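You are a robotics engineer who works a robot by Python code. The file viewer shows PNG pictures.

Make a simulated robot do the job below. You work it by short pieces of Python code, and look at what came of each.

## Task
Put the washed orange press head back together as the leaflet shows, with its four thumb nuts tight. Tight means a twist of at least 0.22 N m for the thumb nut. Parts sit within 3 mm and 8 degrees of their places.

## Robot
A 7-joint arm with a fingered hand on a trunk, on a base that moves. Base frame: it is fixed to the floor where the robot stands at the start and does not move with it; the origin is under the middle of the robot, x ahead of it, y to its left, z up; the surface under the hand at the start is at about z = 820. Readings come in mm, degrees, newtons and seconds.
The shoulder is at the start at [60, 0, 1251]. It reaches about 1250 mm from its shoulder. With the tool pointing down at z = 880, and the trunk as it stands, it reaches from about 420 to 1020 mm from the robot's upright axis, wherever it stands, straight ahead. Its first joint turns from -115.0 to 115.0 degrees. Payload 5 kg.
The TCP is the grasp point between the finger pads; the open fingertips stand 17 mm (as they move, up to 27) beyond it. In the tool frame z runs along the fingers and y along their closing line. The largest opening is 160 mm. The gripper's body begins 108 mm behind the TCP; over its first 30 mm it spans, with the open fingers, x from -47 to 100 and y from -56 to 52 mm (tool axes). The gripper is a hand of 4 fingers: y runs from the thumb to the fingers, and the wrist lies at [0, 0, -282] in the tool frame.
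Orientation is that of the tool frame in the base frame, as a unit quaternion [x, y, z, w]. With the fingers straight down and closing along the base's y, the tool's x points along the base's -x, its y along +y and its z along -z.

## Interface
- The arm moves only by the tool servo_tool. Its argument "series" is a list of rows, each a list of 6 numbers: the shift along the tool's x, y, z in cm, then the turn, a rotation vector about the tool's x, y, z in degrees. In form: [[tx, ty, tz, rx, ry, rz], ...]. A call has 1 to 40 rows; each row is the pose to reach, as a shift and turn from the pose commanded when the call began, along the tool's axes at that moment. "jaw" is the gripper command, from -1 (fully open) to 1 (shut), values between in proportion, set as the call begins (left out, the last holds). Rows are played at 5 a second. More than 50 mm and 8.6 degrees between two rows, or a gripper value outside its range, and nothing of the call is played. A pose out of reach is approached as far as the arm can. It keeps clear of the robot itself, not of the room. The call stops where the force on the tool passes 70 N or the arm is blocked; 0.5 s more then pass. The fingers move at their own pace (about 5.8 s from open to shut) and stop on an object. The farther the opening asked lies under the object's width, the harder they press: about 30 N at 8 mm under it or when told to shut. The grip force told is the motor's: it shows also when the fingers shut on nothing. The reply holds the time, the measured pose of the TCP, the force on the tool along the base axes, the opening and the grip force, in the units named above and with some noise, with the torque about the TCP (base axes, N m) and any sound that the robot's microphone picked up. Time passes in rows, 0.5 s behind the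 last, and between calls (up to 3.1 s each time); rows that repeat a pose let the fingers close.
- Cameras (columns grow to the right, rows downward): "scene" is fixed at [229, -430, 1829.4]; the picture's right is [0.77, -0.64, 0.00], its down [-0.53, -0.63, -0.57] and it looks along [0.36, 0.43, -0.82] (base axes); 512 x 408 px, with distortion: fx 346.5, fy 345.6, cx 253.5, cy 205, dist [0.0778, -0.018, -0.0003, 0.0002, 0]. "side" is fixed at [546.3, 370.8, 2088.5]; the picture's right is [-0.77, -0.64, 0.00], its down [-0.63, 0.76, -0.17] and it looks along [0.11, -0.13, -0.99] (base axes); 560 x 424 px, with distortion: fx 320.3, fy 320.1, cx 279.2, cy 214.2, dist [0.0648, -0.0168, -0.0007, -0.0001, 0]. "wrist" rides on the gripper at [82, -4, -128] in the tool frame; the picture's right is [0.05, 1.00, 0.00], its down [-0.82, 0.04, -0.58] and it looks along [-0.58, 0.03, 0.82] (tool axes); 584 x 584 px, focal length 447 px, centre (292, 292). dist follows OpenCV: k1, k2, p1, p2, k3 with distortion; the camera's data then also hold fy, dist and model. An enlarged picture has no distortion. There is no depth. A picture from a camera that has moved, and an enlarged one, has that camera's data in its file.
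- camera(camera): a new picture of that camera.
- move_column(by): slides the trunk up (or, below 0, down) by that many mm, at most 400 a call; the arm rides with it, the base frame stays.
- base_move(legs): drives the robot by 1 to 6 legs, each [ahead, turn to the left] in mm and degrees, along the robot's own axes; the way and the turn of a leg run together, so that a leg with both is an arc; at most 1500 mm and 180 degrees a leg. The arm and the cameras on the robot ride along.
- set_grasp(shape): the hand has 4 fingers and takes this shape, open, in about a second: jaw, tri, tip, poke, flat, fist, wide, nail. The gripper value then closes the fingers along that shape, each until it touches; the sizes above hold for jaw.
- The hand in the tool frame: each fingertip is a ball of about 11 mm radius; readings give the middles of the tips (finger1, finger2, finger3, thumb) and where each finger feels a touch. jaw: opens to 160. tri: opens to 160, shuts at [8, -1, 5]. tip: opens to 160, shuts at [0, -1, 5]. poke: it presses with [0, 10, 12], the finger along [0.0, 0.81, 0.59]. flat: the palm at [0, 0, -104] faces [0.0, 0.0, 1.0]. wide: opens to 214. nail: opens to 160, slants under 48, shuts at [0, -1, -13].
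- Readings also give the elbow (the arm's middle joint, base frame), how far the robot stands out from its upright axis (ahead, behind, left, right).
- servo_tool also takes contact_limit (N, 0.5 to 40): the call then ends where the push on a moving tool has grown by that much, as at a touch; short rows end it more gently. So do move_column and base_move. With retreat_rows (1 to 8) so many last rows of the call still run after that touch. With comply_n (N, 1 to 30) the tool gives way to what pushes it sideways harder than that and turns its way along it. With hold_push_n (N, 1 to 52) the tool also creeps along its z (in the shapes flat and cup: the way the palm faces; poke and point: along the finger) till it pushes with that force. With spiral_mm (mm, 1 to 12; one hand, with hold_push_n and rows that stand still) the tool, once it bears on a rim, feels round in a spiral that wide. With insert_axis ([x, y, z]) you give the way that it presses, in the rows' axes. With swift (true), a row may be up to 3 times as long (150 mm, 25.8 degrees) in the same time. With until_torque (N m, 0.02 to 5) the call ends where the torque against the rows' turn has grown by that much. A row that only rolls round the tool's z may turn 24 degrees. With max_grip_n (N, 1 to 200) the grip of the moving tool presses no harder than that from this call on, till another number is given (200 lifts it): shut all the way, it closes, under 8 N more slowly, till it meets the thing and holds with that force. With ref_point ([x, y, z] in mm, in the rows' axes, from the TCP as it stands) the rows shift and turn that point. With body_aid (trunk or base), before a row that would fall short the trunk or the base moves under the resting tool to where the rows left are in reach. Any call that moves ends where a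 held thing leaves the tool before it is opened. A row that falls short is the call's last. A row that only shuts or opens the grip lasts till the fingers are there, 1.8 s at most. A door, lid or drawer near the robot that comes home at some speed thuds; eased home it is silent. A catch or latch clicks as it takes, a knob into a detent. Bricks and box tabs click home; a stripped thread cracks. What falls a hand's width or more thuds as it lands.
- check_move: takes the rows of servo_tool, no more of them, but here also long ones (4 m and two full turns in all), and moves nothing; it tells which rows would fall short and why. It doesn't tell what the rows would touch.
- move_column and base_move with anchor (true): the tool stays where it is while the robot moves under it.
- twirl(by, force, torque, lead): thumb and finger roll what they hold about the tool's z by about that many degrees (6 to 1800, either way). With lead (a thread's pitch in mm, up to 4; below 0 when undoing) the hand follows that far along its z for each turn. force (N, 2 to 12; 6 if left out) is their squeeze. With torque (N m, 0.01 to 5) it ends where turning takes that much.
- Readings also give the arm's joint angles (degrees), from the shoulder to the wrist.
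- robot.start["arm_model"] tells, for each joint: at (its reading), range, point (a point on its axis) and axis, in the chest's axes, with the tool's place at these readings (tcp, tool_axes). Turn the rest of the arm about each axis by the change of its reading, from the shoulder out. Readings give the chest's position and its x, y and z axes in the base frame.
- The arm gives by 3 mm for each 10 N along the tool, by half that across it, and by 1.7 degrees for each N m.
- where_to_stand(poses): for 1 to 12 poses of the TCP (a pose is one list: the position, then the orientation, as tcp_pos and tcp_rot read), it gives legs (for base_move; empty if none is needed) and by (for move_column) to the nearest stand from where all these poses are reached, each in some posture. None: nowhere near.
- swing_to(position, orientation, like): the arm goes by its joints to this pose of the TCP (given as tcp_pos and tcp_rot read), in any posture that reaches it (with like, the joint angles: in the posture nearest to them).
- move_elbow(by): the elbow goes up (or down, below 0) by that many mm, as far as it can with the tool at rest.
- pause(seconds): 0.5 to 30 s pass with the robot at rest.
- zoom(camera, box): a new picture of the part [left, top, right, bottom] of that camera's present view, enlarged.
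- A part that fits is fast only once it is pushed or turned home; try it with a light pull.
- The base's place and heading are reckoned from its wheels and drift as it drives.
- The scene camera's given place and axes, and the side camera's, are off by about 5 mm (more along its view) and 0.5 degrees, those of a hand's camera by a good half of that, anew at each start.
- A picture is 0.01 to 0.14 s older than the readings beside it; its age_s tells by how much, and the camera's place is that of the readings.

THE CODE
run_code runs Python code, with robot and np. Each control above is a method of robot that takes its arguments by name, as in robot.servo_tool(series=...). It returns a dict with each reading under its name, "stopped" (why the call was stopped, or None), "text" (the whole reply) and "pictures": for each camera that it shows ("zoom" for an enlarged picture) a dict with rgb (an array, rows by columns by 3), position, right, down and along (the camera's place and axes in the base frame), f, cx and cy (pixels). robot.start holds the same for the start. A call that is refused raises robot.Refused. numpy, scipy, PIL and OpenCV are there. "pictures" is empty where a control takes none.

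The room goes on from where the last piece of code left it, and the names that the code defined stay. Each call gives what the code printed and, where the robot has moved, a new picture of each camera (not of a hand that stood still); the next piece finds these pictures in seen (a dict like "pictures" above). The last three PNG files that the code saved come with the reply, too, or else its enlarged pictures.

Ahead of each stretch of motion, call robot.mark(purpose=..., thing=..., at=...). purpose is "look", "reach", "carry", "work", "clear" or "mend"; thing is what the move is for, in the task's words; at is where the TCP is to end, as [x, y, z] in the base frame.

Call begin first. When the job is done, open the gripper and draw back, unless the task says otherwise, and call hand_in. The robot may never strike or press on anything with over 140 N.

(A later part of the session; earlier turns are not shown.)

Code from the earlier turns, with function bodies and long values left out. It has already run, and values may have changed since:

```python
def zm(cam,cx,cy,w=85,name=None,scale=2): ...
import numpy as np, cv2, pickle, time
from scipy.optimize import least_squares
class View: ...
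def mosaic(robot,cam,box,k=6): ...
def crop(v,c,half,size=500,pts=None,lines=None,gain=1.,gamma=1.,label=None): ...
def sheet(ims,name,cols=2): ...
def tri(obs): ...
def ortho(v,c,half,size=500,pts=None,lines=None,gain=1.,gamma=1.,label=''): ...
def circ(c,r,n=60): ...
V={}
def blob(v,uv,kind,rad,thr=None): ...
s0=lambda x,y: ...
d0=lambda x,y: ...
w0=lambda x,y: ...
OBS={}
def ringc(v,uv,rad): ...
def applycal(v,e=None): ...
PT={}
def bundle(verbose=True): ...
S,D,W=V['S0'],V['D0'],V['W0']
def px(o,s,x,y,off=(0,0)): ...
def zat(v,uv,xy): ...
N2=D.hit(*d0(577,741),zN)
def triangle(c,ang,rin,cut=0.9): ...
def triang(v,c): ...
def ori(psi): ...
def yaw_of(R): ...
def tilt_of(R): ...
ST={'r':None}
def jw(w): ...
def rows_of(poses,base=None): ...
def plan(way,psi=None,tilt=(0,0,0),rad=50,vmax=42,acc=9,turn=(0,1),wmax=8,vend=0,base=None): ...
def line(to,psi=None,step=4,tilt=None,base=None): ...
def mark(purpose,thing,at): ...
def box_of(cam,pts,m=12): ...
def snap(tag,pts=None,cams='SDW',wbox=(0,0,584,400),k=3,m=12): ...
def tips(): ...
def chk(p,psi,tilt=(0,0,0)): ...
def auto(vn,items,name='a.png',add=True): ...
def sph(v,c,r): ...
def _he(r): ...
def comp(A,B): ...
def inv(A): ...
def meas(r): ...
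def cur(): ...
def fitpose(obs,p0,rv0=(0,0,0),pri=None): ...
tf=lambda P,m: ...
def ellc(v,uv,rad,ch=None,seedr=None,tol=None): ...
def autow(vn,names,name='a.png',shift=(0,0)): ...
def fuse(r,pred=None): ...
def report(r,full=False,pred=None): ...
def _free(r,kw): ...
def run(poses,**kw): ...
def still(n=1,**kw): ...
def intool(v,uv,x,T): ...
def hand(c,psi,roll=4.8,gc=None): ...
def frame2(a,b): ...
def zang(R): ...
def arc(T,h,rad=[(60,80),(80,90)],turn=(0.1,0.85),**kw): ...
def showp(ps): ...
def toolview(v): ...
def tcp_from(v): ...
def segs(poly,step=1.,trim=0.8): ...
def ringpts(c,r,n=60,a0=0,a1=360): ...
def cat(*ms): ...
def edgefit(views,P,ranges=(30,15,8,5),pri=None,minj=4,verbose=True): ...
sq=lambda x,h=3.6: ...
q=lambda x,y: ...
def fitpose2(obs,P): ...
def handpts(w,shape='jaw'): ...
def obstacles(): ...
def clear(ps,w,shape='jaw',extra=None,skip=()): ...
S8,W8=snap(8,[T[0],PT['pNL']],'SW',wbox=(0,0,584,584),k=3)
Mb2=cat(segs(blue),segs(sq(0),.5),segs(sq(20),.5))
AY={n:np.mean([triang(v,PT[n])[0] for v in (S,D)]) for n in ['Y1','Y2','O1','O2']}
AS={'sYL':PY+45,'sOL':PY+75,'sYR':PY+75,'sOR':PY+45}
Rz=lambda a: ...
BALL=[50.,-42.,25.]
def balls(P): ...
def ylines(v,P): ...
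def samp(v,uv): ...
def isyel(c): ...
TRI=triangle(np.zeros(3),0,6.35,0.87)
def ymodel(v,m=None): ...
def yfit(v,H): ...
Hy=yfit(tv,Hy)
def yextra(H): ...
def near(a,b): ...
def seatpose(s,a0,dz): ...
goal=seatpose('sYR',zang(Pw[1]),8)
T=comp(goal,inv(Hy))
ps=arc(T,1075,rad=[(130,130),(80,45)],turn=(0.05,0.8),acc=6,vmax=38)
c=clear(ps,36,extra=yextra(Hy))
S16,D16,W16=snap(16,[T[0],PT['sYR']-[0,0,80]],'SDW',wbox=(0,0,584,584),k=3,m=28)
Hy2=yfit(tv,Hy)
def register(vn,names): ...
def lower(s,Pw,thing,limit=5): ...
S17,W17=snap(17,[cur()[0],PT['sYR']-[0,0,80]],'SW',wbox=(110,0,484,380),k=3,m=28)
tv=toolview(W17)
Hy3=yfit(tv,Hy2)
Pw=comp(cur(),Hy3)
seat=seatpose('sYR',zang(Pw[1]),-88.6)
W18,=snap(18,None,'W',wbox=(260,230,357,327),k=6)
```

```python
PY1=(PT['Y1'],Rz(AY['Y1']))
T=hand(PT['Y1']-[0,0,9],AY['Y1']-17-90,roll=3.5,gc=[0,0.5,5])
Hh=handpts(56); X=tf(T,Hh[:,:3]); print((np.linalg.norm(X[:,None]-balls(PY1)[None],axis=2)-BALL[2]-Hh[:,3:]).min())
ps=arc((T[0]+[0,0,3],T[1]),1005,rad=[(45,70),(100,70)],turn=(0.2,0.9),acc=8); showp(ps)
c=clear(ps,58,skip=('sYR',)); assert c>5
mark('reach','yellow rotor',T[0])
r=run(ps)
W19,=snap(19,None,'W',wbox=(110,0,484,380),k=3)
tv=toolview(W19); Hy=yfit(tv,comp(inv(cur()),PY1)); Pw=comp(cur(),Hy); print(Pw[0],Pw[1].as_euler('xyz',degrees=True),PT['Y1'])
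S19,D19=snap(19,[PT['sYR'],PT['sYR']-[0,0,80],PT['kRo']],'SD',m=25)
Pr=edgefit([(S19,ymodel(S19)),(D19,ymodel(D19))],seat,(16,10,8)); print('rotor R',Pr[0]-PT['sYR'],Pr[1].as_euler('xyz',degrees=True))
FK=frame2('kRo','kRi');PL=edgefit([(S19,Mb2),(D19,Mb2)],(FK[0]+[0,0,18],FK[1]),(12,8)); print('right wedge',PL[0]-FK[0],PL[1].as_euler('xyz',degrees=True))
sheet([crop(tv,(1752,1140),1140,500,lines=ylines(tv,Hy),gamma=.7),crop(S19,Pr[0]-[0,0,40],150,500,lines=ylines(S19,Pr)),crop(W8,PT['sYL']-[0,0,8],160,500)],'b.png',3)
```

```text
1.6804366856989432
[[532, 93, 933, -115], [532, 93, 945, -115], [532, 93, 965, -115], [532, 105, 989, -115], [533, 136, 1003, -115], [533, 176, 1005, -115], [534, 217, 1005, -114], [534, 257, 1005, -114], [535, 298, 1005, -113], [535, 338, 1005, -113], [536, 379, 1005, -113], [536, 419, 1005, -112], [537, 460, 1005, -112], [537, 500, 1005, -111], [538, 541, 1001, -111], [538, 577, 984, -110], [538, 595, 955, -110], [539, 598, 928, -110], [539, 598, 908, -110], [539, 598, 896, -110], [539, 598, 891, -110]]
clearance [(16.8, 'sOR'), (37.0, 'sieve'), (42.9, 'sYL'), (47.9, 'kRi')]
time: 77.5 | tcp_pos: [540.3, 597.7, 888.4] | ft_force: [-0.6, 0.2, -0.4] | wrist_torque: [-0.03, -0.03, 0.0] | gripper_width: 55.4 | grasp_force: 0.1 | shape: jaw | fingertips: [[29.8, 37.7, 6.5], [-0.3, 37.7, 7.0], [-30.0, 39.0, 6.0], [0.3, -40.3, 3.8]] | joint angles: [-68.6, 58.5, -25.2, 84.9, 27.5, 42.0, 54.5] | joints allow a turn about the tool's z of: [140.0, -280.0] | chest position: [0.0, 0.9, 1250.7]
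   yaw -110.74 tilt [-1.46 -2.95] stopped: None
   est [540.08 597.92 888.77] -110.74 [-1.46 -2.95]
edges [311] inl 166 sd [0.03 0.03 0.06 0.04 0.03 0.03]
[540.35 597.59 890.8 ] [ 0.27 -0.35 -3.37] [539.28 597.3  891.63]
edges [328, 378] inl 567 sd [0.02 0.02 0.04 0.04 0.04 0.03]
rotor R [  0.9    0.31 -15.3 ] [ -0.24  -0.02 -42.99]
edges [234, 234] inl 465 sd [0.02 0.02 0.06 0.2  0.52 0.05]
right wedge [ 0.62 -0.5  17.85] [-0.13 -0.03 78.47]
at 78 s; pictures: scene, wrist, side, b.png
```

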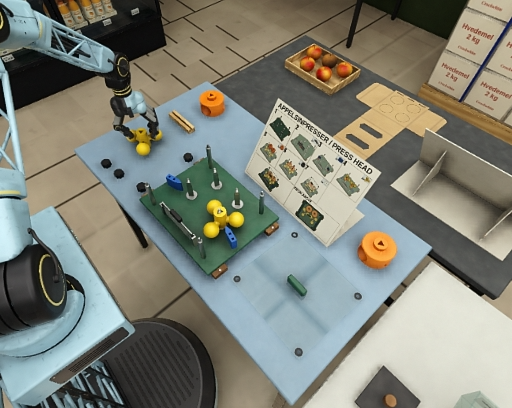

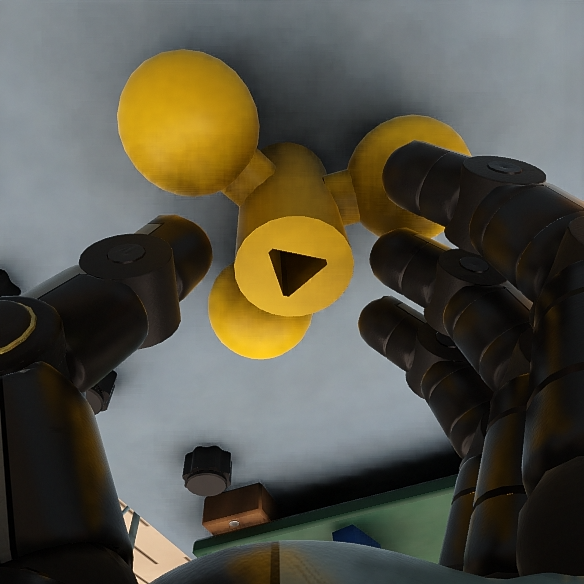

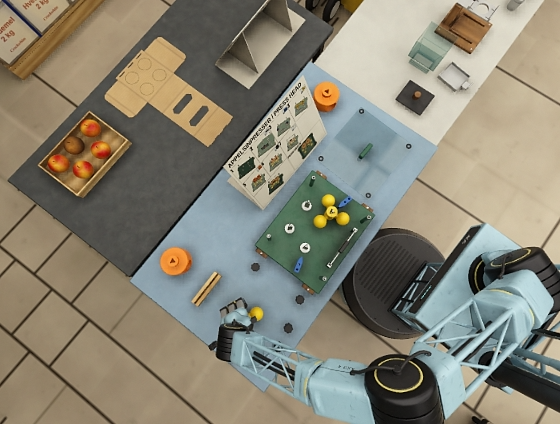

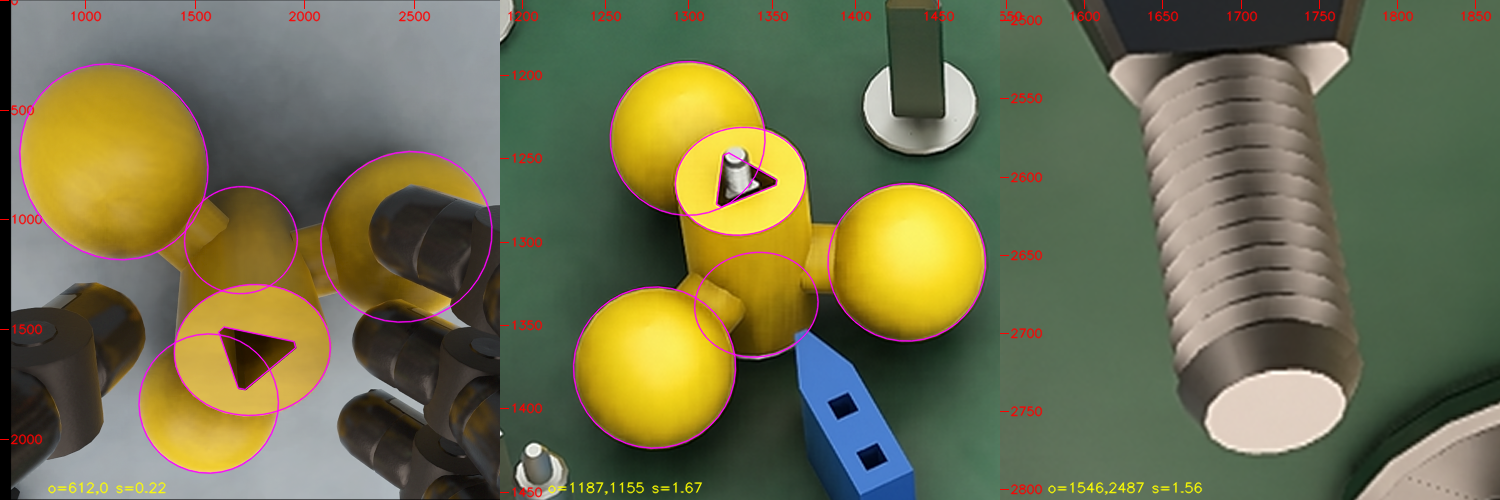

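```python
for s in ['sOL','sOR','sYL']:
    m=ringpts([0,0,0],18,90); Pc=edgefit([(S,m),(V['D1'],m)],(PT[s]-[0,0,87.5],Rz(0)),(10,8),pri=lambda Q:Q[1].as_rotvec(degrees=True)/0.01,verbose=False); print('collar',s,Pc[0]-PT[s])
T=hand(Pw[0]-[0,0,9],AY['Y1']-17-90,roll=3.5,gc=[0,0.5,5]); print(T[0]-cur()[0])
r=run([T]*15,jaw=1,max_grip_n=20)
W20,=snap(20,None,'W',wbox=(110,0,484,380),k=3); tv=toolview(W20)
Hy=yfit(tv,comp(inv(cur()),Pw)); Pw=comp(cur(),Hy); print(Hy[0],Pw[0],Pw[1].as_euler('xyz',degrees=True))
sheet([crop(tv,(1752,1140),1140,700,lines=ylines(tv,Hy),gamma=.7)],'b.png',1)
```

```text
collar sOL [ -0.99   0.14 -86.78]
collar sOR [ -0.5    0.53 -88.33]
collar sYL [  0.89  -0.27 -87.97]
[-0.48 -0.05 -2.01]
   off plan [-0.83 -0.38  0.76]
time: 80.6 | tcp_pos: [538.8, 597.8, 887.2] | ft_force: [0.0, -0.6, -0.8] | mean force: [-0.02, -0.02, 0.14] | wrist_torque: [-0.05, -0.01, -0.02] | gripper_width: 21.3 | grasp_force: 19.8 | shape: jaw | fingertips: [[30.0, 2.5, 3.0], [-0.2, 33.4, 6.9], [-30.3, 1.2, 3.1], [0.2, -24.4, 3.3]] | touch: [[21.0, 4.2, 2.5], [0.8, 25.7, 5.6], [-34.2, -1.2, 12.2], [-0.8, -15.6, 3.7]] | joint angles: [-68.5, 58.4, -24.9, 85.5, 27.5, 41.0, 53.9] | joints allow a turn about the tool's z of: [140.0, -280.0] | chest position: [0.1, 0.8, 1250.7]
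   yaw -110.22 tilt [-1.19 -3.31] stopped: None
   est [539.15 597.67 887.17] -110.22 [-1.19 -3.31]
edges [261] inl 118 sd [0.05 0.02 0.07 0.06 0.06 0.05]
[ 0.75  6.22 -5.83] [544.9  596.34 893.37] [ 1.46  2.5  -2.07]
at 81 s; pictures: scene, wrist, side, b.png
```

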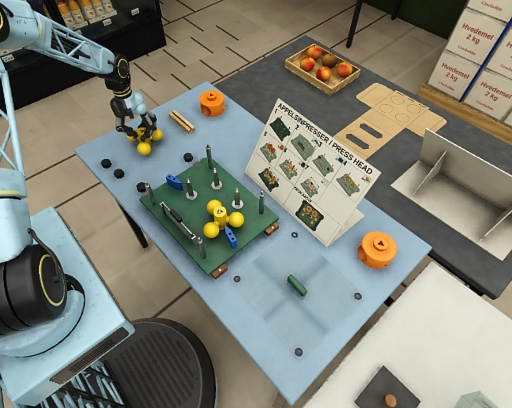

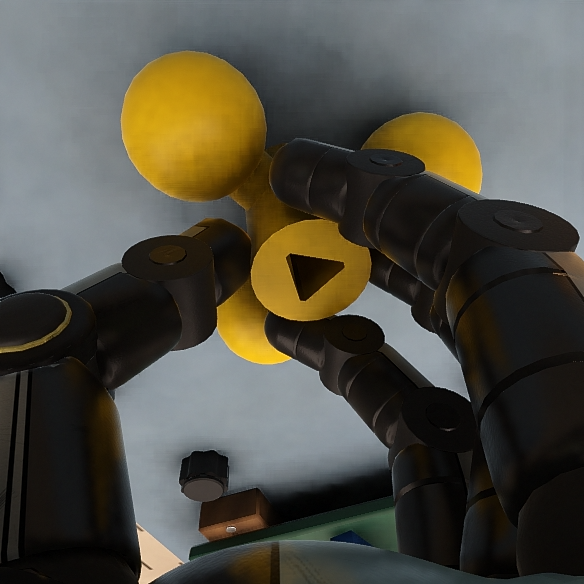

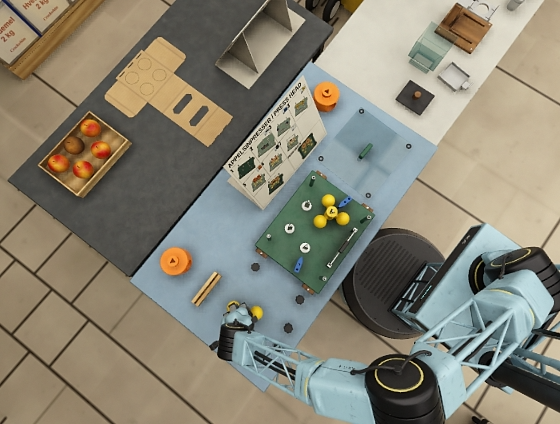

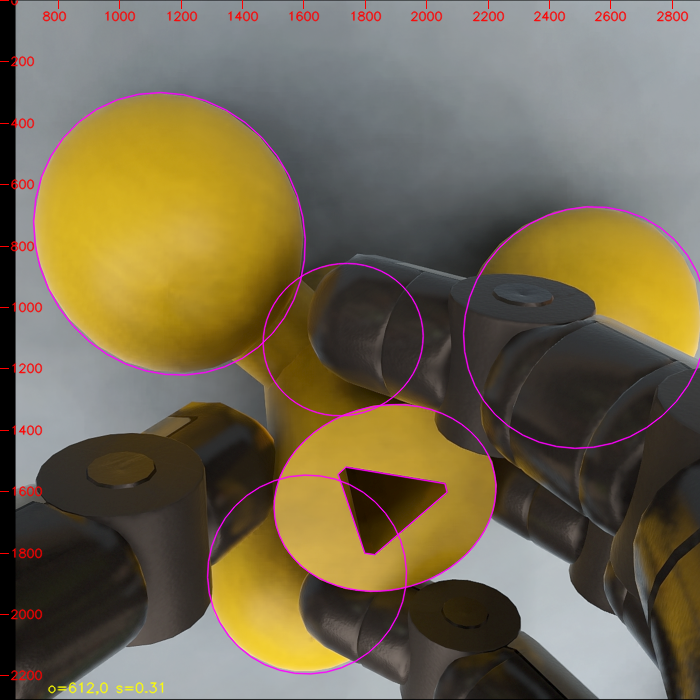

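```python
goal=seatpose('sYL',zang(Pw[1]),8)
T=comp(goal,inv(Hy)); print(T[0],yaw_of(T[1]),tilt_of(T[1]),zang(goal[1]))
ps=arc(T,1065,rad=[(130,130),(70,35)],turn=(0.1,0.8),acc=6,vmax=38); showp(ps)
c=clear(ps,36,extra=yextra(Hy)); assert c>5
mark('carry','yellow rotor',T[0]-[0,0,96])
r=run(ps)
S21,D21,W21=snap(21,[T[0],PT['sYL']-[0,0,80]],'SDW',wbox=(0,0,584,584),k=3,m=28); tv=toolview(W21)
Hy2=yfit(tv,Hy); Pw=comp(cur(),Hy2); print(Hy2[0],Pw[0],Pw[1].as_euler('xyz',degrees=True),goal[0],zang(goal[1]))
Pw2=edgefit([(S21,ymodel(S21))],Pw,(12,8,6),pri=lambda Q:np.r_[(Q[0]-Pw[0])/0.1,(Q[1]*Pw[1].inv()).as_rotvec(degrees=True)/0.06]); print(Pw2[0],Pw2[1].as_euler('xyz',degrees=True),tf(Pw2,[0,0,-72])-PT['sYL'])
sheet([crop(tv,(1752,1140),1140,500,lines=ylines(tv,Hy2),gamma=.7),crop(S21,Pw[0]-[0,0,40],170,500,lines=ylines(S21,Pw2)),crop(D21,Pw[0]-[0,0,40],150,500,lines=ylines(D21,Pw2))],'b.png',3)
```

```text
[ 523.36  247.41 1020.02] -60.372706054646315 [ 2.64 -5.81 -0.  ] 47.72771730994234
[[539, 598, 891, -110], [539, 598, 901, -110], [539, 598, 916, -110], [539, 598, 936, -110], [539, 596, 963, -109], [539, 589, 993, -105], [538, 572, 1025, -99], [537, 544, 1048, -93], [535, 510, 1061, -87], [534, 473, 1065, -81], [532, 437, 1065, -75], [530, 400, 1065, -69], [529, 364, 1065, -63], [527, 328, 1065, -60], [526, 296, 1064, -60], [524, 270, 1059, -60], [524, 253, 1047, -60], [523, 248, 1034, -60], [523, 247, 1024, -60], [523, 247, 1020, -60]]
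clearance [(8.0, 'sYL'), (46.5, 'pNL'), (56.4, 'sOL'), (57.6, 'sieve')]
time: 85.1 | tcp_pos: [525.7, 247.9, 1018.9] | ft_force: [0.5, 1.1, -1.4] | wrist_torque: [0.0, -0.01, 0.01] | gripper_width: 20.1 | grasp_force: 20.0 | shape: jaw | fingertips: [[29.8, 1.3, 4.1], [-0.2, 33.4, 6.9], [-30.3, 1.2, 3.1], [0.2, -24.4, 3.3]] | touch: [[20.2, 4.1, 1.7], [1.5, 25.9, 6.4], [-32.9, 0.3, 11.4], [-0.9, -15.9, 3.6]] | joint angles: [-40.8, 25.0, -14.6, 128.4, 16.0, 21.5, -16.7] | joints allow a turn about the tool's z of: [240.0, -230.0] | chest position: [0.3, 0.2, 1250.9]
   yaw -60.10 tilt [ 2.8  -5.85] stopped: None
   est [ 525.24  247.07 1018.81] -60.10 [ 2.8  -5.85]
edges [276] inl 154 sd [0.03 0.02 0.05 0.04 0.03 0.03]
[ 0.38  6.21 -4.73] [ 529.91  250.25 1024.21] [ 0.83  0.05 47.99] [ 527.77  250.86 1026.5 ] 47.72771730994234
edges [306] inl 170 sd [0.04 0.07 0.08 0.06 0.05 0.05]
[ 530.    250.25 1024.34] [ 0.74  0.13 47.96] [ 1.43 -0.11  5.85]
at 85 s; pictures: scene, wrist, side, b.png
```

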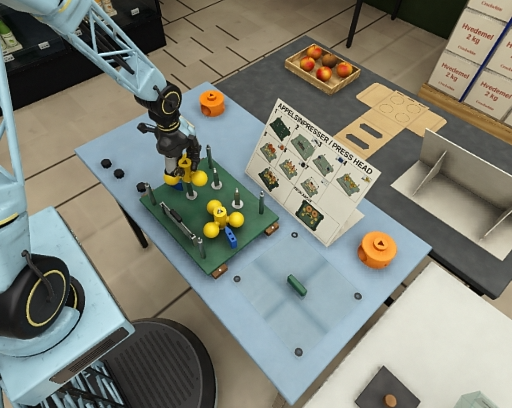

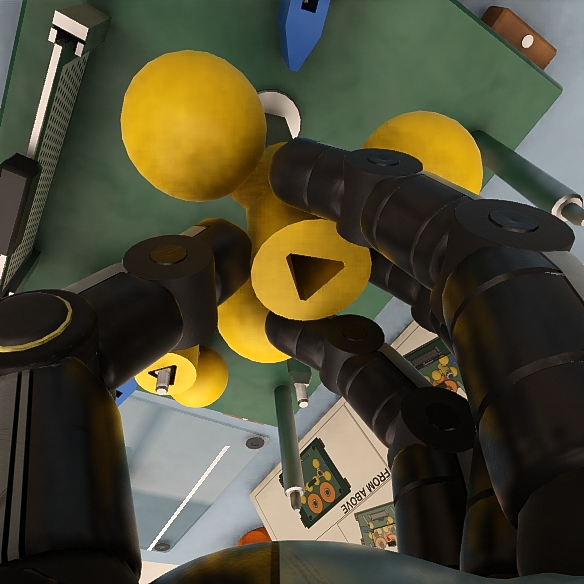

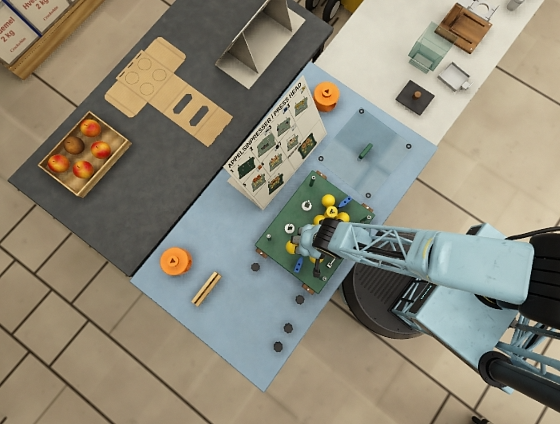

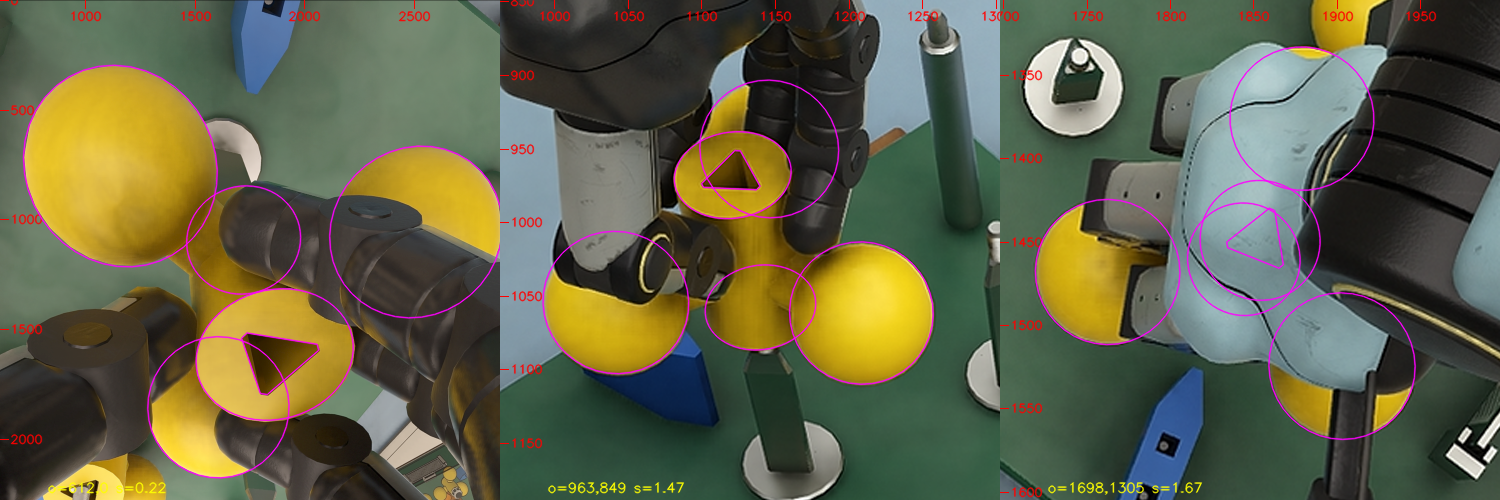

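```python
r=lower('sYL',Pw2,'yellow rotor')
S22,W22=snap(22,[cur()[0],PT['sYL']-[0,0,80]],'SW',wbox=(110,0,484,380),k=3,m=28); tv=toolview(W22)
Hy3=edgefit([(tv,ymodel(tv,50))],Hy2,(40,25,15,8,6)); Pw=comp(cur(),Hy3); print(Hy3[0],Pw[0],Pw[1].as_euler('xyz',degrees=True))
seat=seatpose('sYL',zang(Pw[1]),-87.4)
sheet([crop(tv,(1752,1140),1140,600,lines=ylines(tv,Hy3),gamma=.7),crop(S22,Pw[0]-[0,0,40],170,600,lines=ylines(S22,seat))],'b.png',2)
def olines(P,cup=True):
    L=[tf(P,circ([0,0,0],20)),tf(P,circ([0,0,-14],20)),tf(P,circ([0,0,-14],49)),tf(P,circ([0,0,-72],51)),tf(P,TRI)]
    return L
PO1=(PT['O1'],Rz(AY['O1']));PO2=(PT['O2'],Rz(AY['O2']))
def unroll(v,P,R=51):
    a=np.radians(np.arange(0,360,0.25)); z=-np.arange(0,80,0.25)
    X=tf(P,np.stack([R*np.cos(a)[None]+0*z[:,None],R*np.sin(a)[None]+0*z[:,None],z[:,None]+0*a[None]],-1).reshape(-1,3)).reshape(len(z),len(a),3)
    uv=(v.proj(X)-0.5).astype(np.float32); im=cv2.remap(v.rgb,uv[...,0],uv[...,1],cv2.INTER_CUBIC)
    n=X-P[0]; n[...,2]=0; im[((v.pos-X)*n).sum(-1)<0]=0
    for k in range(0,360,30): cv2.putText(im,'|%d'%k,(k*4-2,14),0,0.45,(255,255,255),1)
    for k in range(10,80,10): cv2.putText(im,'-%d'%k,(0,k*4+4),0,0.45,(255,255,255),1)
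    return im
sheet([crop(S,PT['O1']-[0,0,35],110,480,lines=olines(PO1)),crop(S,PT['O2']-[0,0,35],140,480,lines=olines(PO2)),crop(D,PT['O2']-[0,0,35],110,480,lines=olines(PO2))],'a.png',3)
sheet([unroll(S,PO1),unroll(S,PO2),unroll(D,PO2)],'c.png',1)
```

```text
[-2.18  0.59 -2.88] -60.294702551623146 [ 2.38 -6.5  -0.  ]
time: 91.3 | tcp_pos: [524.1, 247.9, 925.2] | ft_force: [-1.3, -1.0, -2.0] | wrist_torque: [-0.01, 0.03, -0.03] | gripper_width: 17.8 | grasp_force: 20.3 | shape: jaw | fingertips: [[30.6, 2.1, 3.6], [-0.2, 33.4, 6.9], [-29.8, 1.0, 3.2], [0.1, -25.3, 4.0]] | touch: [[21.4, 3.9, 2.1], [1.5, 24.5, 6.2], [-32.4, 0.1, 10.7], [-0.9, -16.1, 5.7]] | joint angles: [-35.0, 35.2, -7.4, 128.7, 19.0, 10.3, -19.2] | joints allow a turn about the tool's z of: [240.0, -240.0] | chest position: [0.3, 0.3, 1250.9] | stopped in row 28: the force on the tool changed by as much as was asked; the commanded pose now lies on the row's line, as far along as the tool got
   yaw -60.08 tilt [ 2.41 -6.23] stopped: stopped in row 28: the force on the tool changed by as much as was asked; the commanded pose now lies on the row's line, as far along as the tool got
   est [523.96 247.88 925.59] -60.08 [ 2.41 -6.23]
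edges [220] inl 113 sd [0.05 0.02 0.07 0.06 0.06 0.05]
[ 0.75  5.56 -5.3 ] [527.8  251.07 931.48] [ 0.03 -1.7  48.14]
at 91 s; pictures: scene, wrist, side, b.png, a.png, c.png
```

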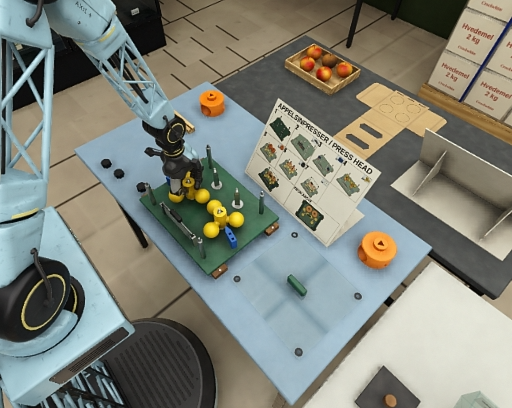

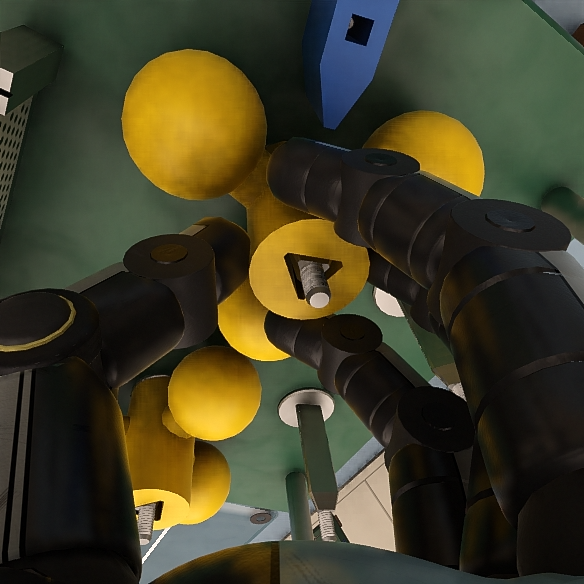

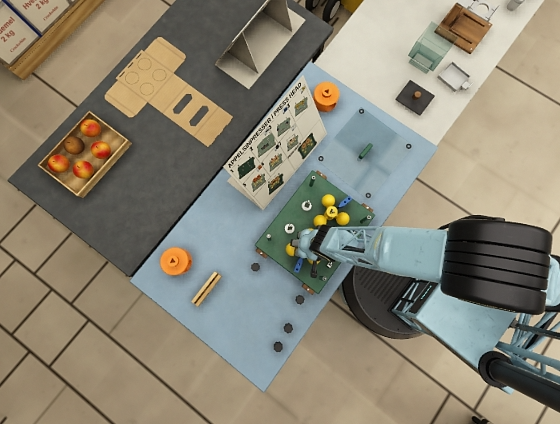

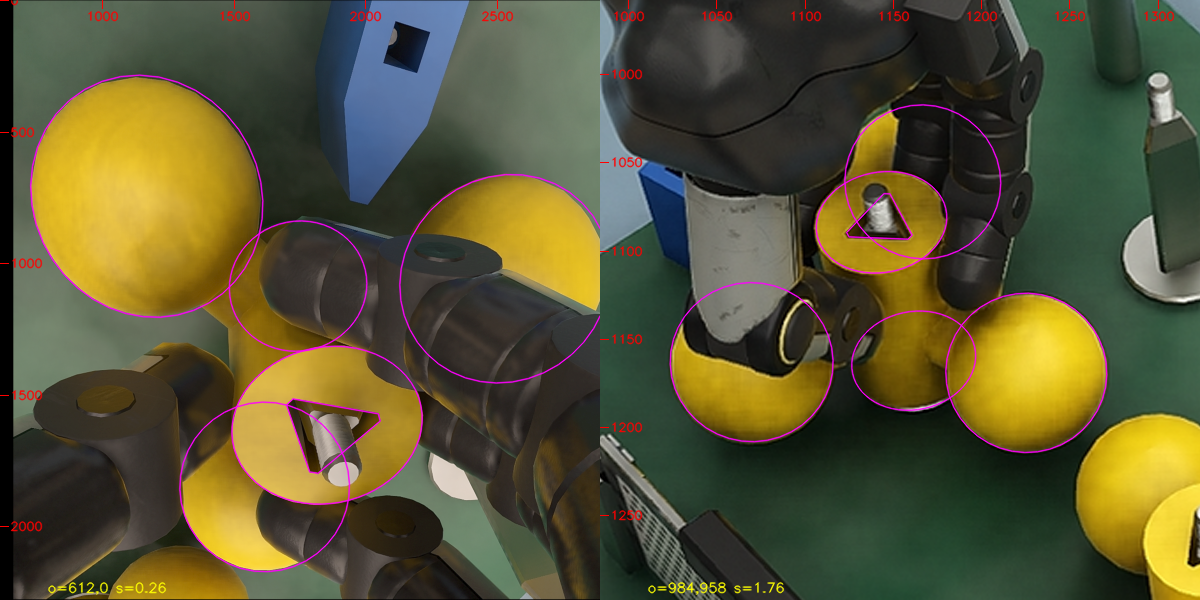

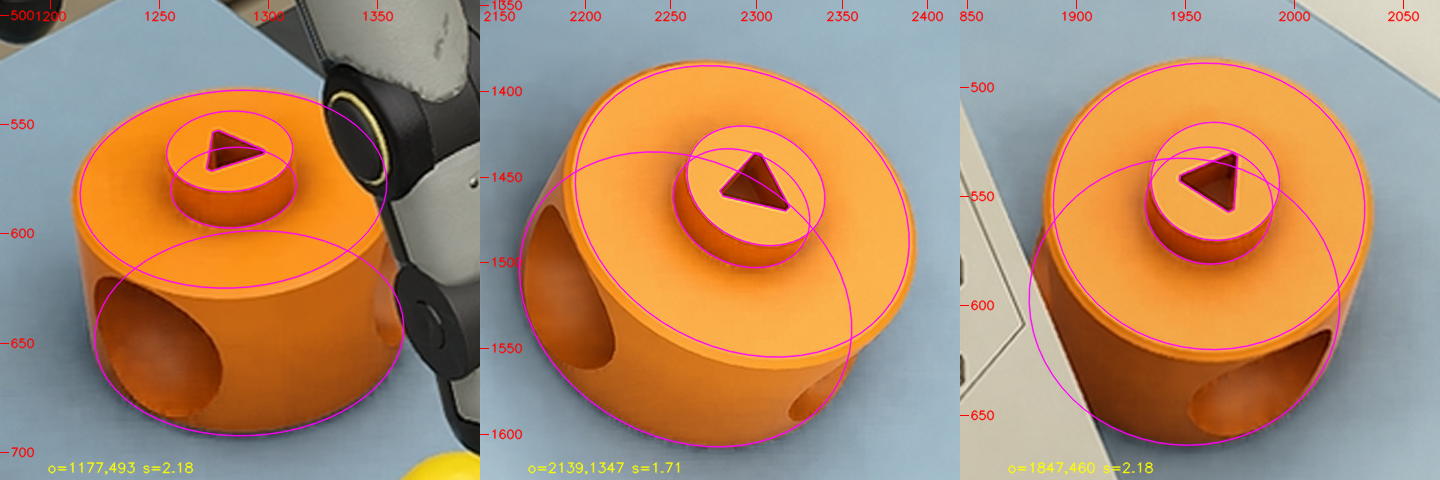

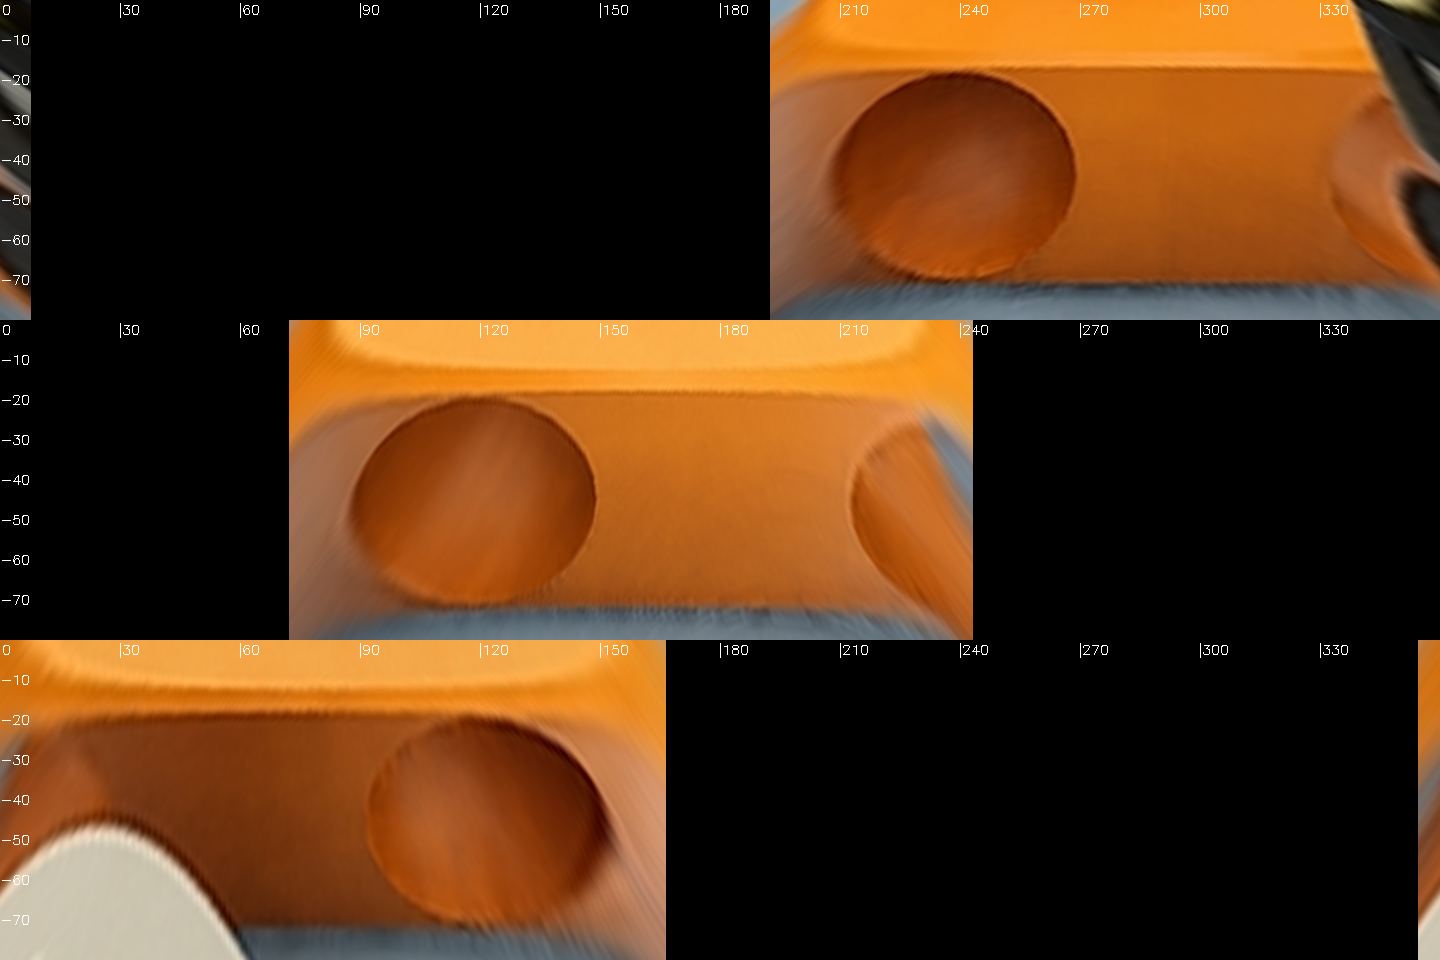

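```python
EXTRA=[]
for s in ['sYL','sYR']:
    Ps=seatpose(s,0,-87.4); EXTRA.append((s+'hub',Ps[0],20))
SPH=np.vstack([balls(seatpose(s,0,-87.4)) for s in ['sYL','sYR']])
T2=hand(PT['O2']-[0,0,25],AY['O2']-90,roll=1.3,gc=[0,1,5])
p=cur()[0]
ps=plan([[p[0],p[1],1015],[690,-215,1015],[T2[0][0],T2[0][1],1000],T2[0]],yaw_of(T2[1]),tilt_of(T2[1]),rad=[(45,60),(150,90),(80,70)],turn=(0.1,0.9),acc=8); showp(ps)
clear(ps[:4],66,skip=('sYL','sYLhub')); 
_c=ST['est']; ST['est']=ps[3]; clear(ps[4:],128); ST['est']=_c
print(robot.check_move(series=rows_of(ps))['text'])
T1=hand(PT['O1']-[0,0,25],AY['O1']-90,roll=1.3,gc=[0,1,5])
def pl(T): return [float(a) for a in np.r_[T[0],T[1].as_quat()]]
poses=[pl(T1),pl((T1[0]+[0,0,130],T1[1])),pl((PT['sOL']+[0,0,60],ori(-132))),pl((PT['sYR']+[0,0,10],ori(-90))),pl((PT['sYR']+[0,0,70],ori(-90))),pl((PT['sYL']+[0,0,10],ori(-90))),pl((PT['N4'],ori(-90))),pl((N2,ori(0))),pl((PT['cvH'],ori(-90))),pl((np.array([539,171,1040]),ori(-87)))]
print(robot.where_to_stand(poses=poses)['text']); print(robot.where_to_stand(poses=poses[:2])['text'])
for d in (60,80,100,120):
    print(d,robot.check_move(series=rows_of([(T1[0]-[d,0,-130],T1[1]),(T1[0]-[d,0,0],T1[1])]))['text'][:120])
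sheet([crop(D,d0(870,690),420,700),crop(S,s0(250,900),520,700)],'a.png',2)
```

```text
[[524, 248, 931, -60], [524, 248, 944, -60], [524, 248, 966, -60], [526, 242, 994, -60], [536, 214, 1013, -60], [550, 175, 1015, -60], [564, 135, 1015, -60], [578, 96, 1015, -59], [592, 57, 1015, -59], [607, 18, 1015, -59], [621, -22, 1015, -58], [635, -61, 1015, -58], [649, -100, 1015, -58], [667, -138, 1015, -57], [687, -174, 1014, -57], [712, -207, 1012, -56], [743, -236, 1010, -56], [779, -256, 1007, -56], [816, -273, 999, -55], [846, -287, 975, -55], [857, -292, 941, -55], [857, -292, 912, -55], [857, -292, 890, -55], [857, -292, 877, -55], [857, -292, 872, -55]]
clearance [(15.4, 'sOL'), (31.7, 'sieve'), (48.7, 'kLi'), (60.4, 'kLo')]
clearance [(0.5, 'leaflet'), (28.1, 'pFR'), (45.1, 'sOL'), (47.6, 'sieve')]
every row is in reach
fingertips at the last pose, as now bent (base frame): [[839.0, -269.0, 870.0], [882.0, -275.0, 868.0], [873.0, -318.0, 870.0], [834.0, -309.0, 869.0]]
legs: [[0.0, 63.4], [335.4, 0.0], [0.0, -63.4]]
by: 200.0
legs: [[0.0, 33.7], [270.4, 0.0], [0.0, -33.7]]
by: 0.0
60 would fall short: row 2 (row 2: the arm is stretched; short by 22.0 mm and 0.0 degrees; the last pose is in reach with t
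80 every row is in reach
fingertips at the last pose, as now bent (base frame): [[814.0, 626.0, 870.0], [817.0, 582.0, 867.
100 every row is in reach
fingertips at the last pose, as now bent (base frame): [[794.0, 626.0, 869.0], [797.0, 582.0, 867.
120 every row is in reach
fingertips at the last pose, as now bent (base frame): [[774.0, 626.0, 869.0], [777.0, 582.0, 867.
at 91 s; pictures: scene, wrist, side, a.png
```

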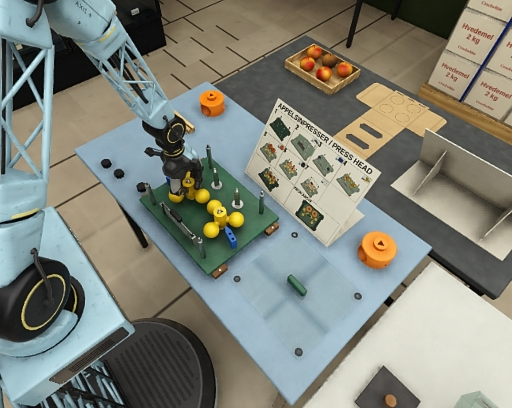

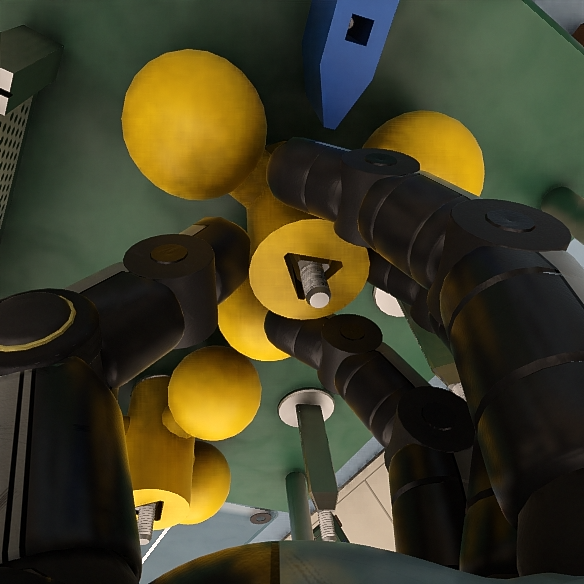

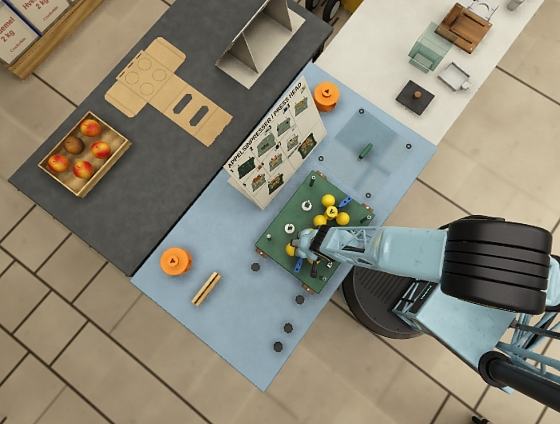

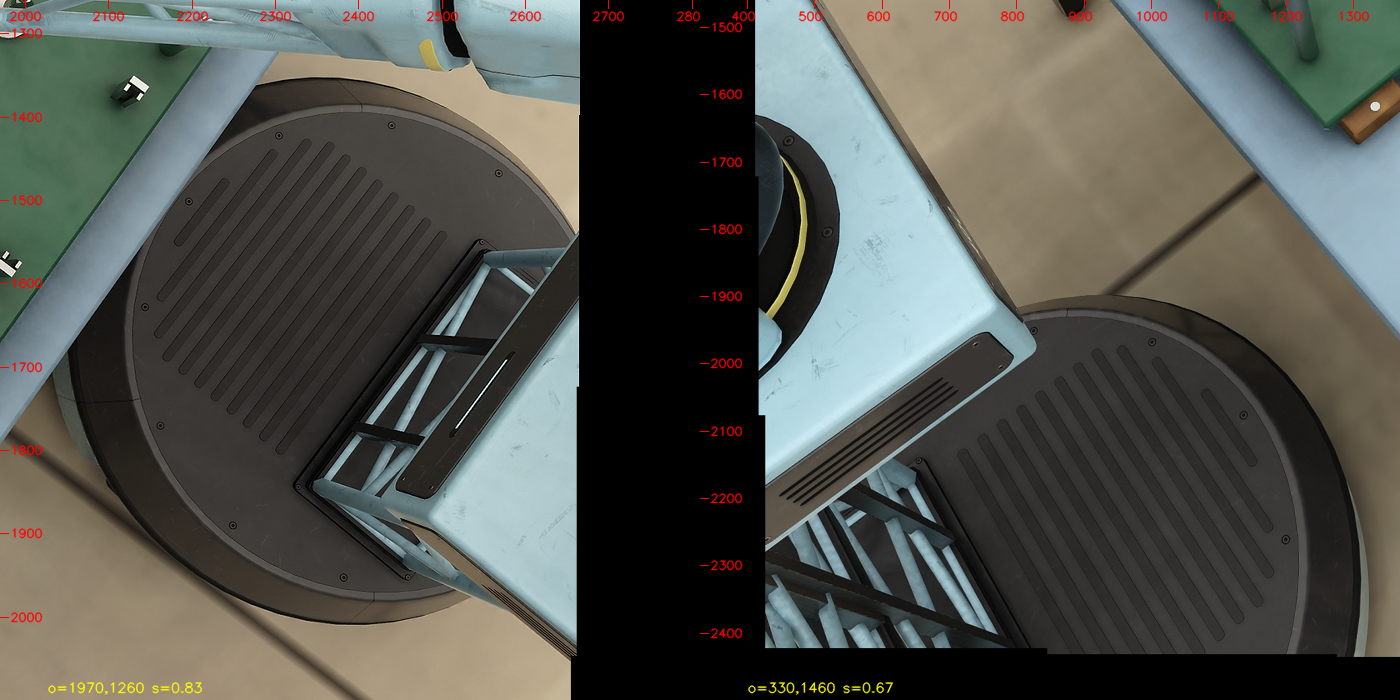

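```python
def pathO2():
    p=cur()[0]
    return plan([[p[0],p[1],1015],[665,-300,1015],[T2[0][0],T2[0][1]-6,985],T2[0]],yaw_of(T2[1]),tilt_of(T2[1]),rad=[(45,60),(220,95),(80,55)],turn=(0.1,0.9),acc=8)
ps=pathO2(); showp(ps)
_c=ST['est']
for i in range(14,len(ps)):
    ST['est']=ps[i-1]; clear([ps[i]],128)
ST['est']=_c
print('leaflet TR',tri([(S,s0(976,425)),(D,d0(585,73))]),'BR',tri([(S,s0(814,649)),(D,d0(657,247))]), S.hit(*s0(927,553),822))
```

```text
[[524, 248, 931, -60], [524, 248, 945, -60], [524, 248, 966, -60], [526, 242, 994, -60], [533, 211, 1013, -60], [544, 171, 1015, -60], [554, 130, 1015, -60], [565, 90, 1015, -59], [575, 49, 1015, -59], [586, 9, 1015, -59], [596, -32, 1015, -58], [606, -73, 1015, -58], [617, -113, 1015, -58], [630, -153, 1015, -57], [645, -192, 1014, -57], [664, -230, 1012, -57], [688, -264, 1010, -56], [721, -290, 1006, -56], [760, -299, 1000, -56], [802, -299, 992, -55], [839, -298, 973, -55], [856, -296, 941, -55], [857, -294, 912, -55], [857, -293, 891, -55], [857, -293, 877, -55], [857, -292, 872, -55]]
clearance [(107.5, 'leaflet'), (128.7, 'pFR'), (214.6, 'sOR'), (220.1, 'kRo')]
clearance [(93.3, 'leaflet'), (166.9, 'pFR'), (249.3, 'kRo'), (253.8, 'sOR')]
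clearance [(87.1, 'leaflet'), (204.9, 'pFR'), (282.6, 'kRo'), (292.1, 'kRi')]
clearance [(73.8, 'leaflet'), (241.0, 'pFR'), (318.4, 'kRo'), (328.4, 'kRi')]
clearance [(47.8, 'leaflet'), (271.5, 'pFR'), (353.4, 'kRo'), (359.7, 'sOR')]
clearance [(30.6, 'leaflet'), (293.8, 'pFR'), (375.3, 'kRo'), (379.8, 'sOR')]
clearance [(31.2, 'leaflet'), (297.3, 'pFR'), (385.6, 'sOR'), (390.5, 'kRo')]
clearance [(39.1, 'leaflet'), (294.4, 'pFR'), (384.1, 'sOR'), (394.1, 'kRo')]
clearance [(48.0, 'leaflet'), (286.3, 'pFR'), (375.5, 'sOR'), (381.7, 'kRo')]
clearance [(48.5, 'leaflet'), (281.7, 'pFR'), (370.2, 'sOR'), (373.2, 'kRo')]
clearance [(48.3, 'leaflet'), (279.6, 'pFR'), (367.5, 'sOR'), (368.5, 'kRo')]
clearance [(46.6, 'leaflet'), (278.9, 'pFR'), (366.5, 'sOR'), (366.6, 'kRo')]
leaflet TR (array([ 909.32, -179.08, 1083.59]), [0.648534552417207, 0.6485345524170647]) BR (array([ 757.44, -179.45,  824.34]), [0.6496622350428592, 0.6496622350428433]) [ 950.21 -176.54  822.  ]
at 91 s; pictures: none, as the robot has not moved
```

```python
mark('clear','yellow rotor',cur()[0])
r=still(2,jaw=jw(54))
print(r['fingertips'])
assert min(t[1] for t in r['fingertips'][:3])>30
mark('reach','orange drum',T2[0])
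r=run(pathO2(),jaw=jw(126))
S23,W23=snap(23,[T2[0],T2[0]+[0,0,100]],'SW',wbox=(0,0,584,584),k=3,m=35)
def olines(P): return [tf(P,circ([0,0,0],20)),tf(P,circ([0,0,-14],50)),tf(P,circ([0,0,-16],52)),tf(P,circ([0,0,-68],52)),tf(P,TRI)]
sheet([crop(W23,(1752,1752),1752,700,lines=olines(PO2),gamma=.8),crop(S23,T2[0]+[0,0,30],220,700,lines=olines(PO2))],'b.png',2)
```

```text
off plan [-1.46  0.12  0.51]
time: 94.0 | tcp_pos: [523.6, 247.7, 925.1] | ft_force: [1.1, -0.2, 0.4] | mean force: [-0.13, 0.05, -0.11] | wrist_torque: [-0.02, 0.0, 0.0] | gripper_width: 55.0 | grasp_force: 0.1 | shape: jaw | fingertips: [[29.6, 37.0, 5.6], [-0.3, 38.1, 5.4], [-30.4, 37.6, 6.2], [0.1, -40.0, 4.1]] | joint angles: [-34.9, 35.1, -7.3, 128.8, 19.0, 10.1, -19.3] | joints allow a turn about the tool's z of: [240.0, -240.0] | chest position: [0.3, 0.2, 1250.9]
   yaw -60.06 tilt [ 2.47 -6.23] stopped: None
   est [523.18 247.94 925.87] -60.06 [ 2.47 -6.23]
[[29.6, 37.0, 5.6], [-0.3, 38.1, 5.4], [-30.4, 37.6, 6.2], [0.1, -40.0, 4.1]]
time: 99.6 | tcp_pos: [854.1, -295.0, 874.6] | ft_force: [0.3, 1.1, 0.8] | wrist_torque: [-0.02, 0.02, -0.01] | gripper_width: 125.7 | grasp_force: 0.0 | shape: jaw | fingertips: [[29.2, 73.7, 5.8], [0.0, 72.7, 7.5], [-30.2, 72.9, 5.8], [0.2, -76.0, 3.2]] | joint angles: [16.1, 64.5, -8.6, 67.5, 11.9, 47.7, -62.3] | joints allow a turn about the tool's z of: [260.0, -140.0] | chest position: [0.3, -0.1, 1250.9]
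   yaw -55.50 tilt [ 0.51 -1.43] stopped: None
   est [ 853.82 -294.52  874.21] -55.50 [ 0.51 -1.43]
at 100 s; pictures: scene, wrist, side, b.png
```

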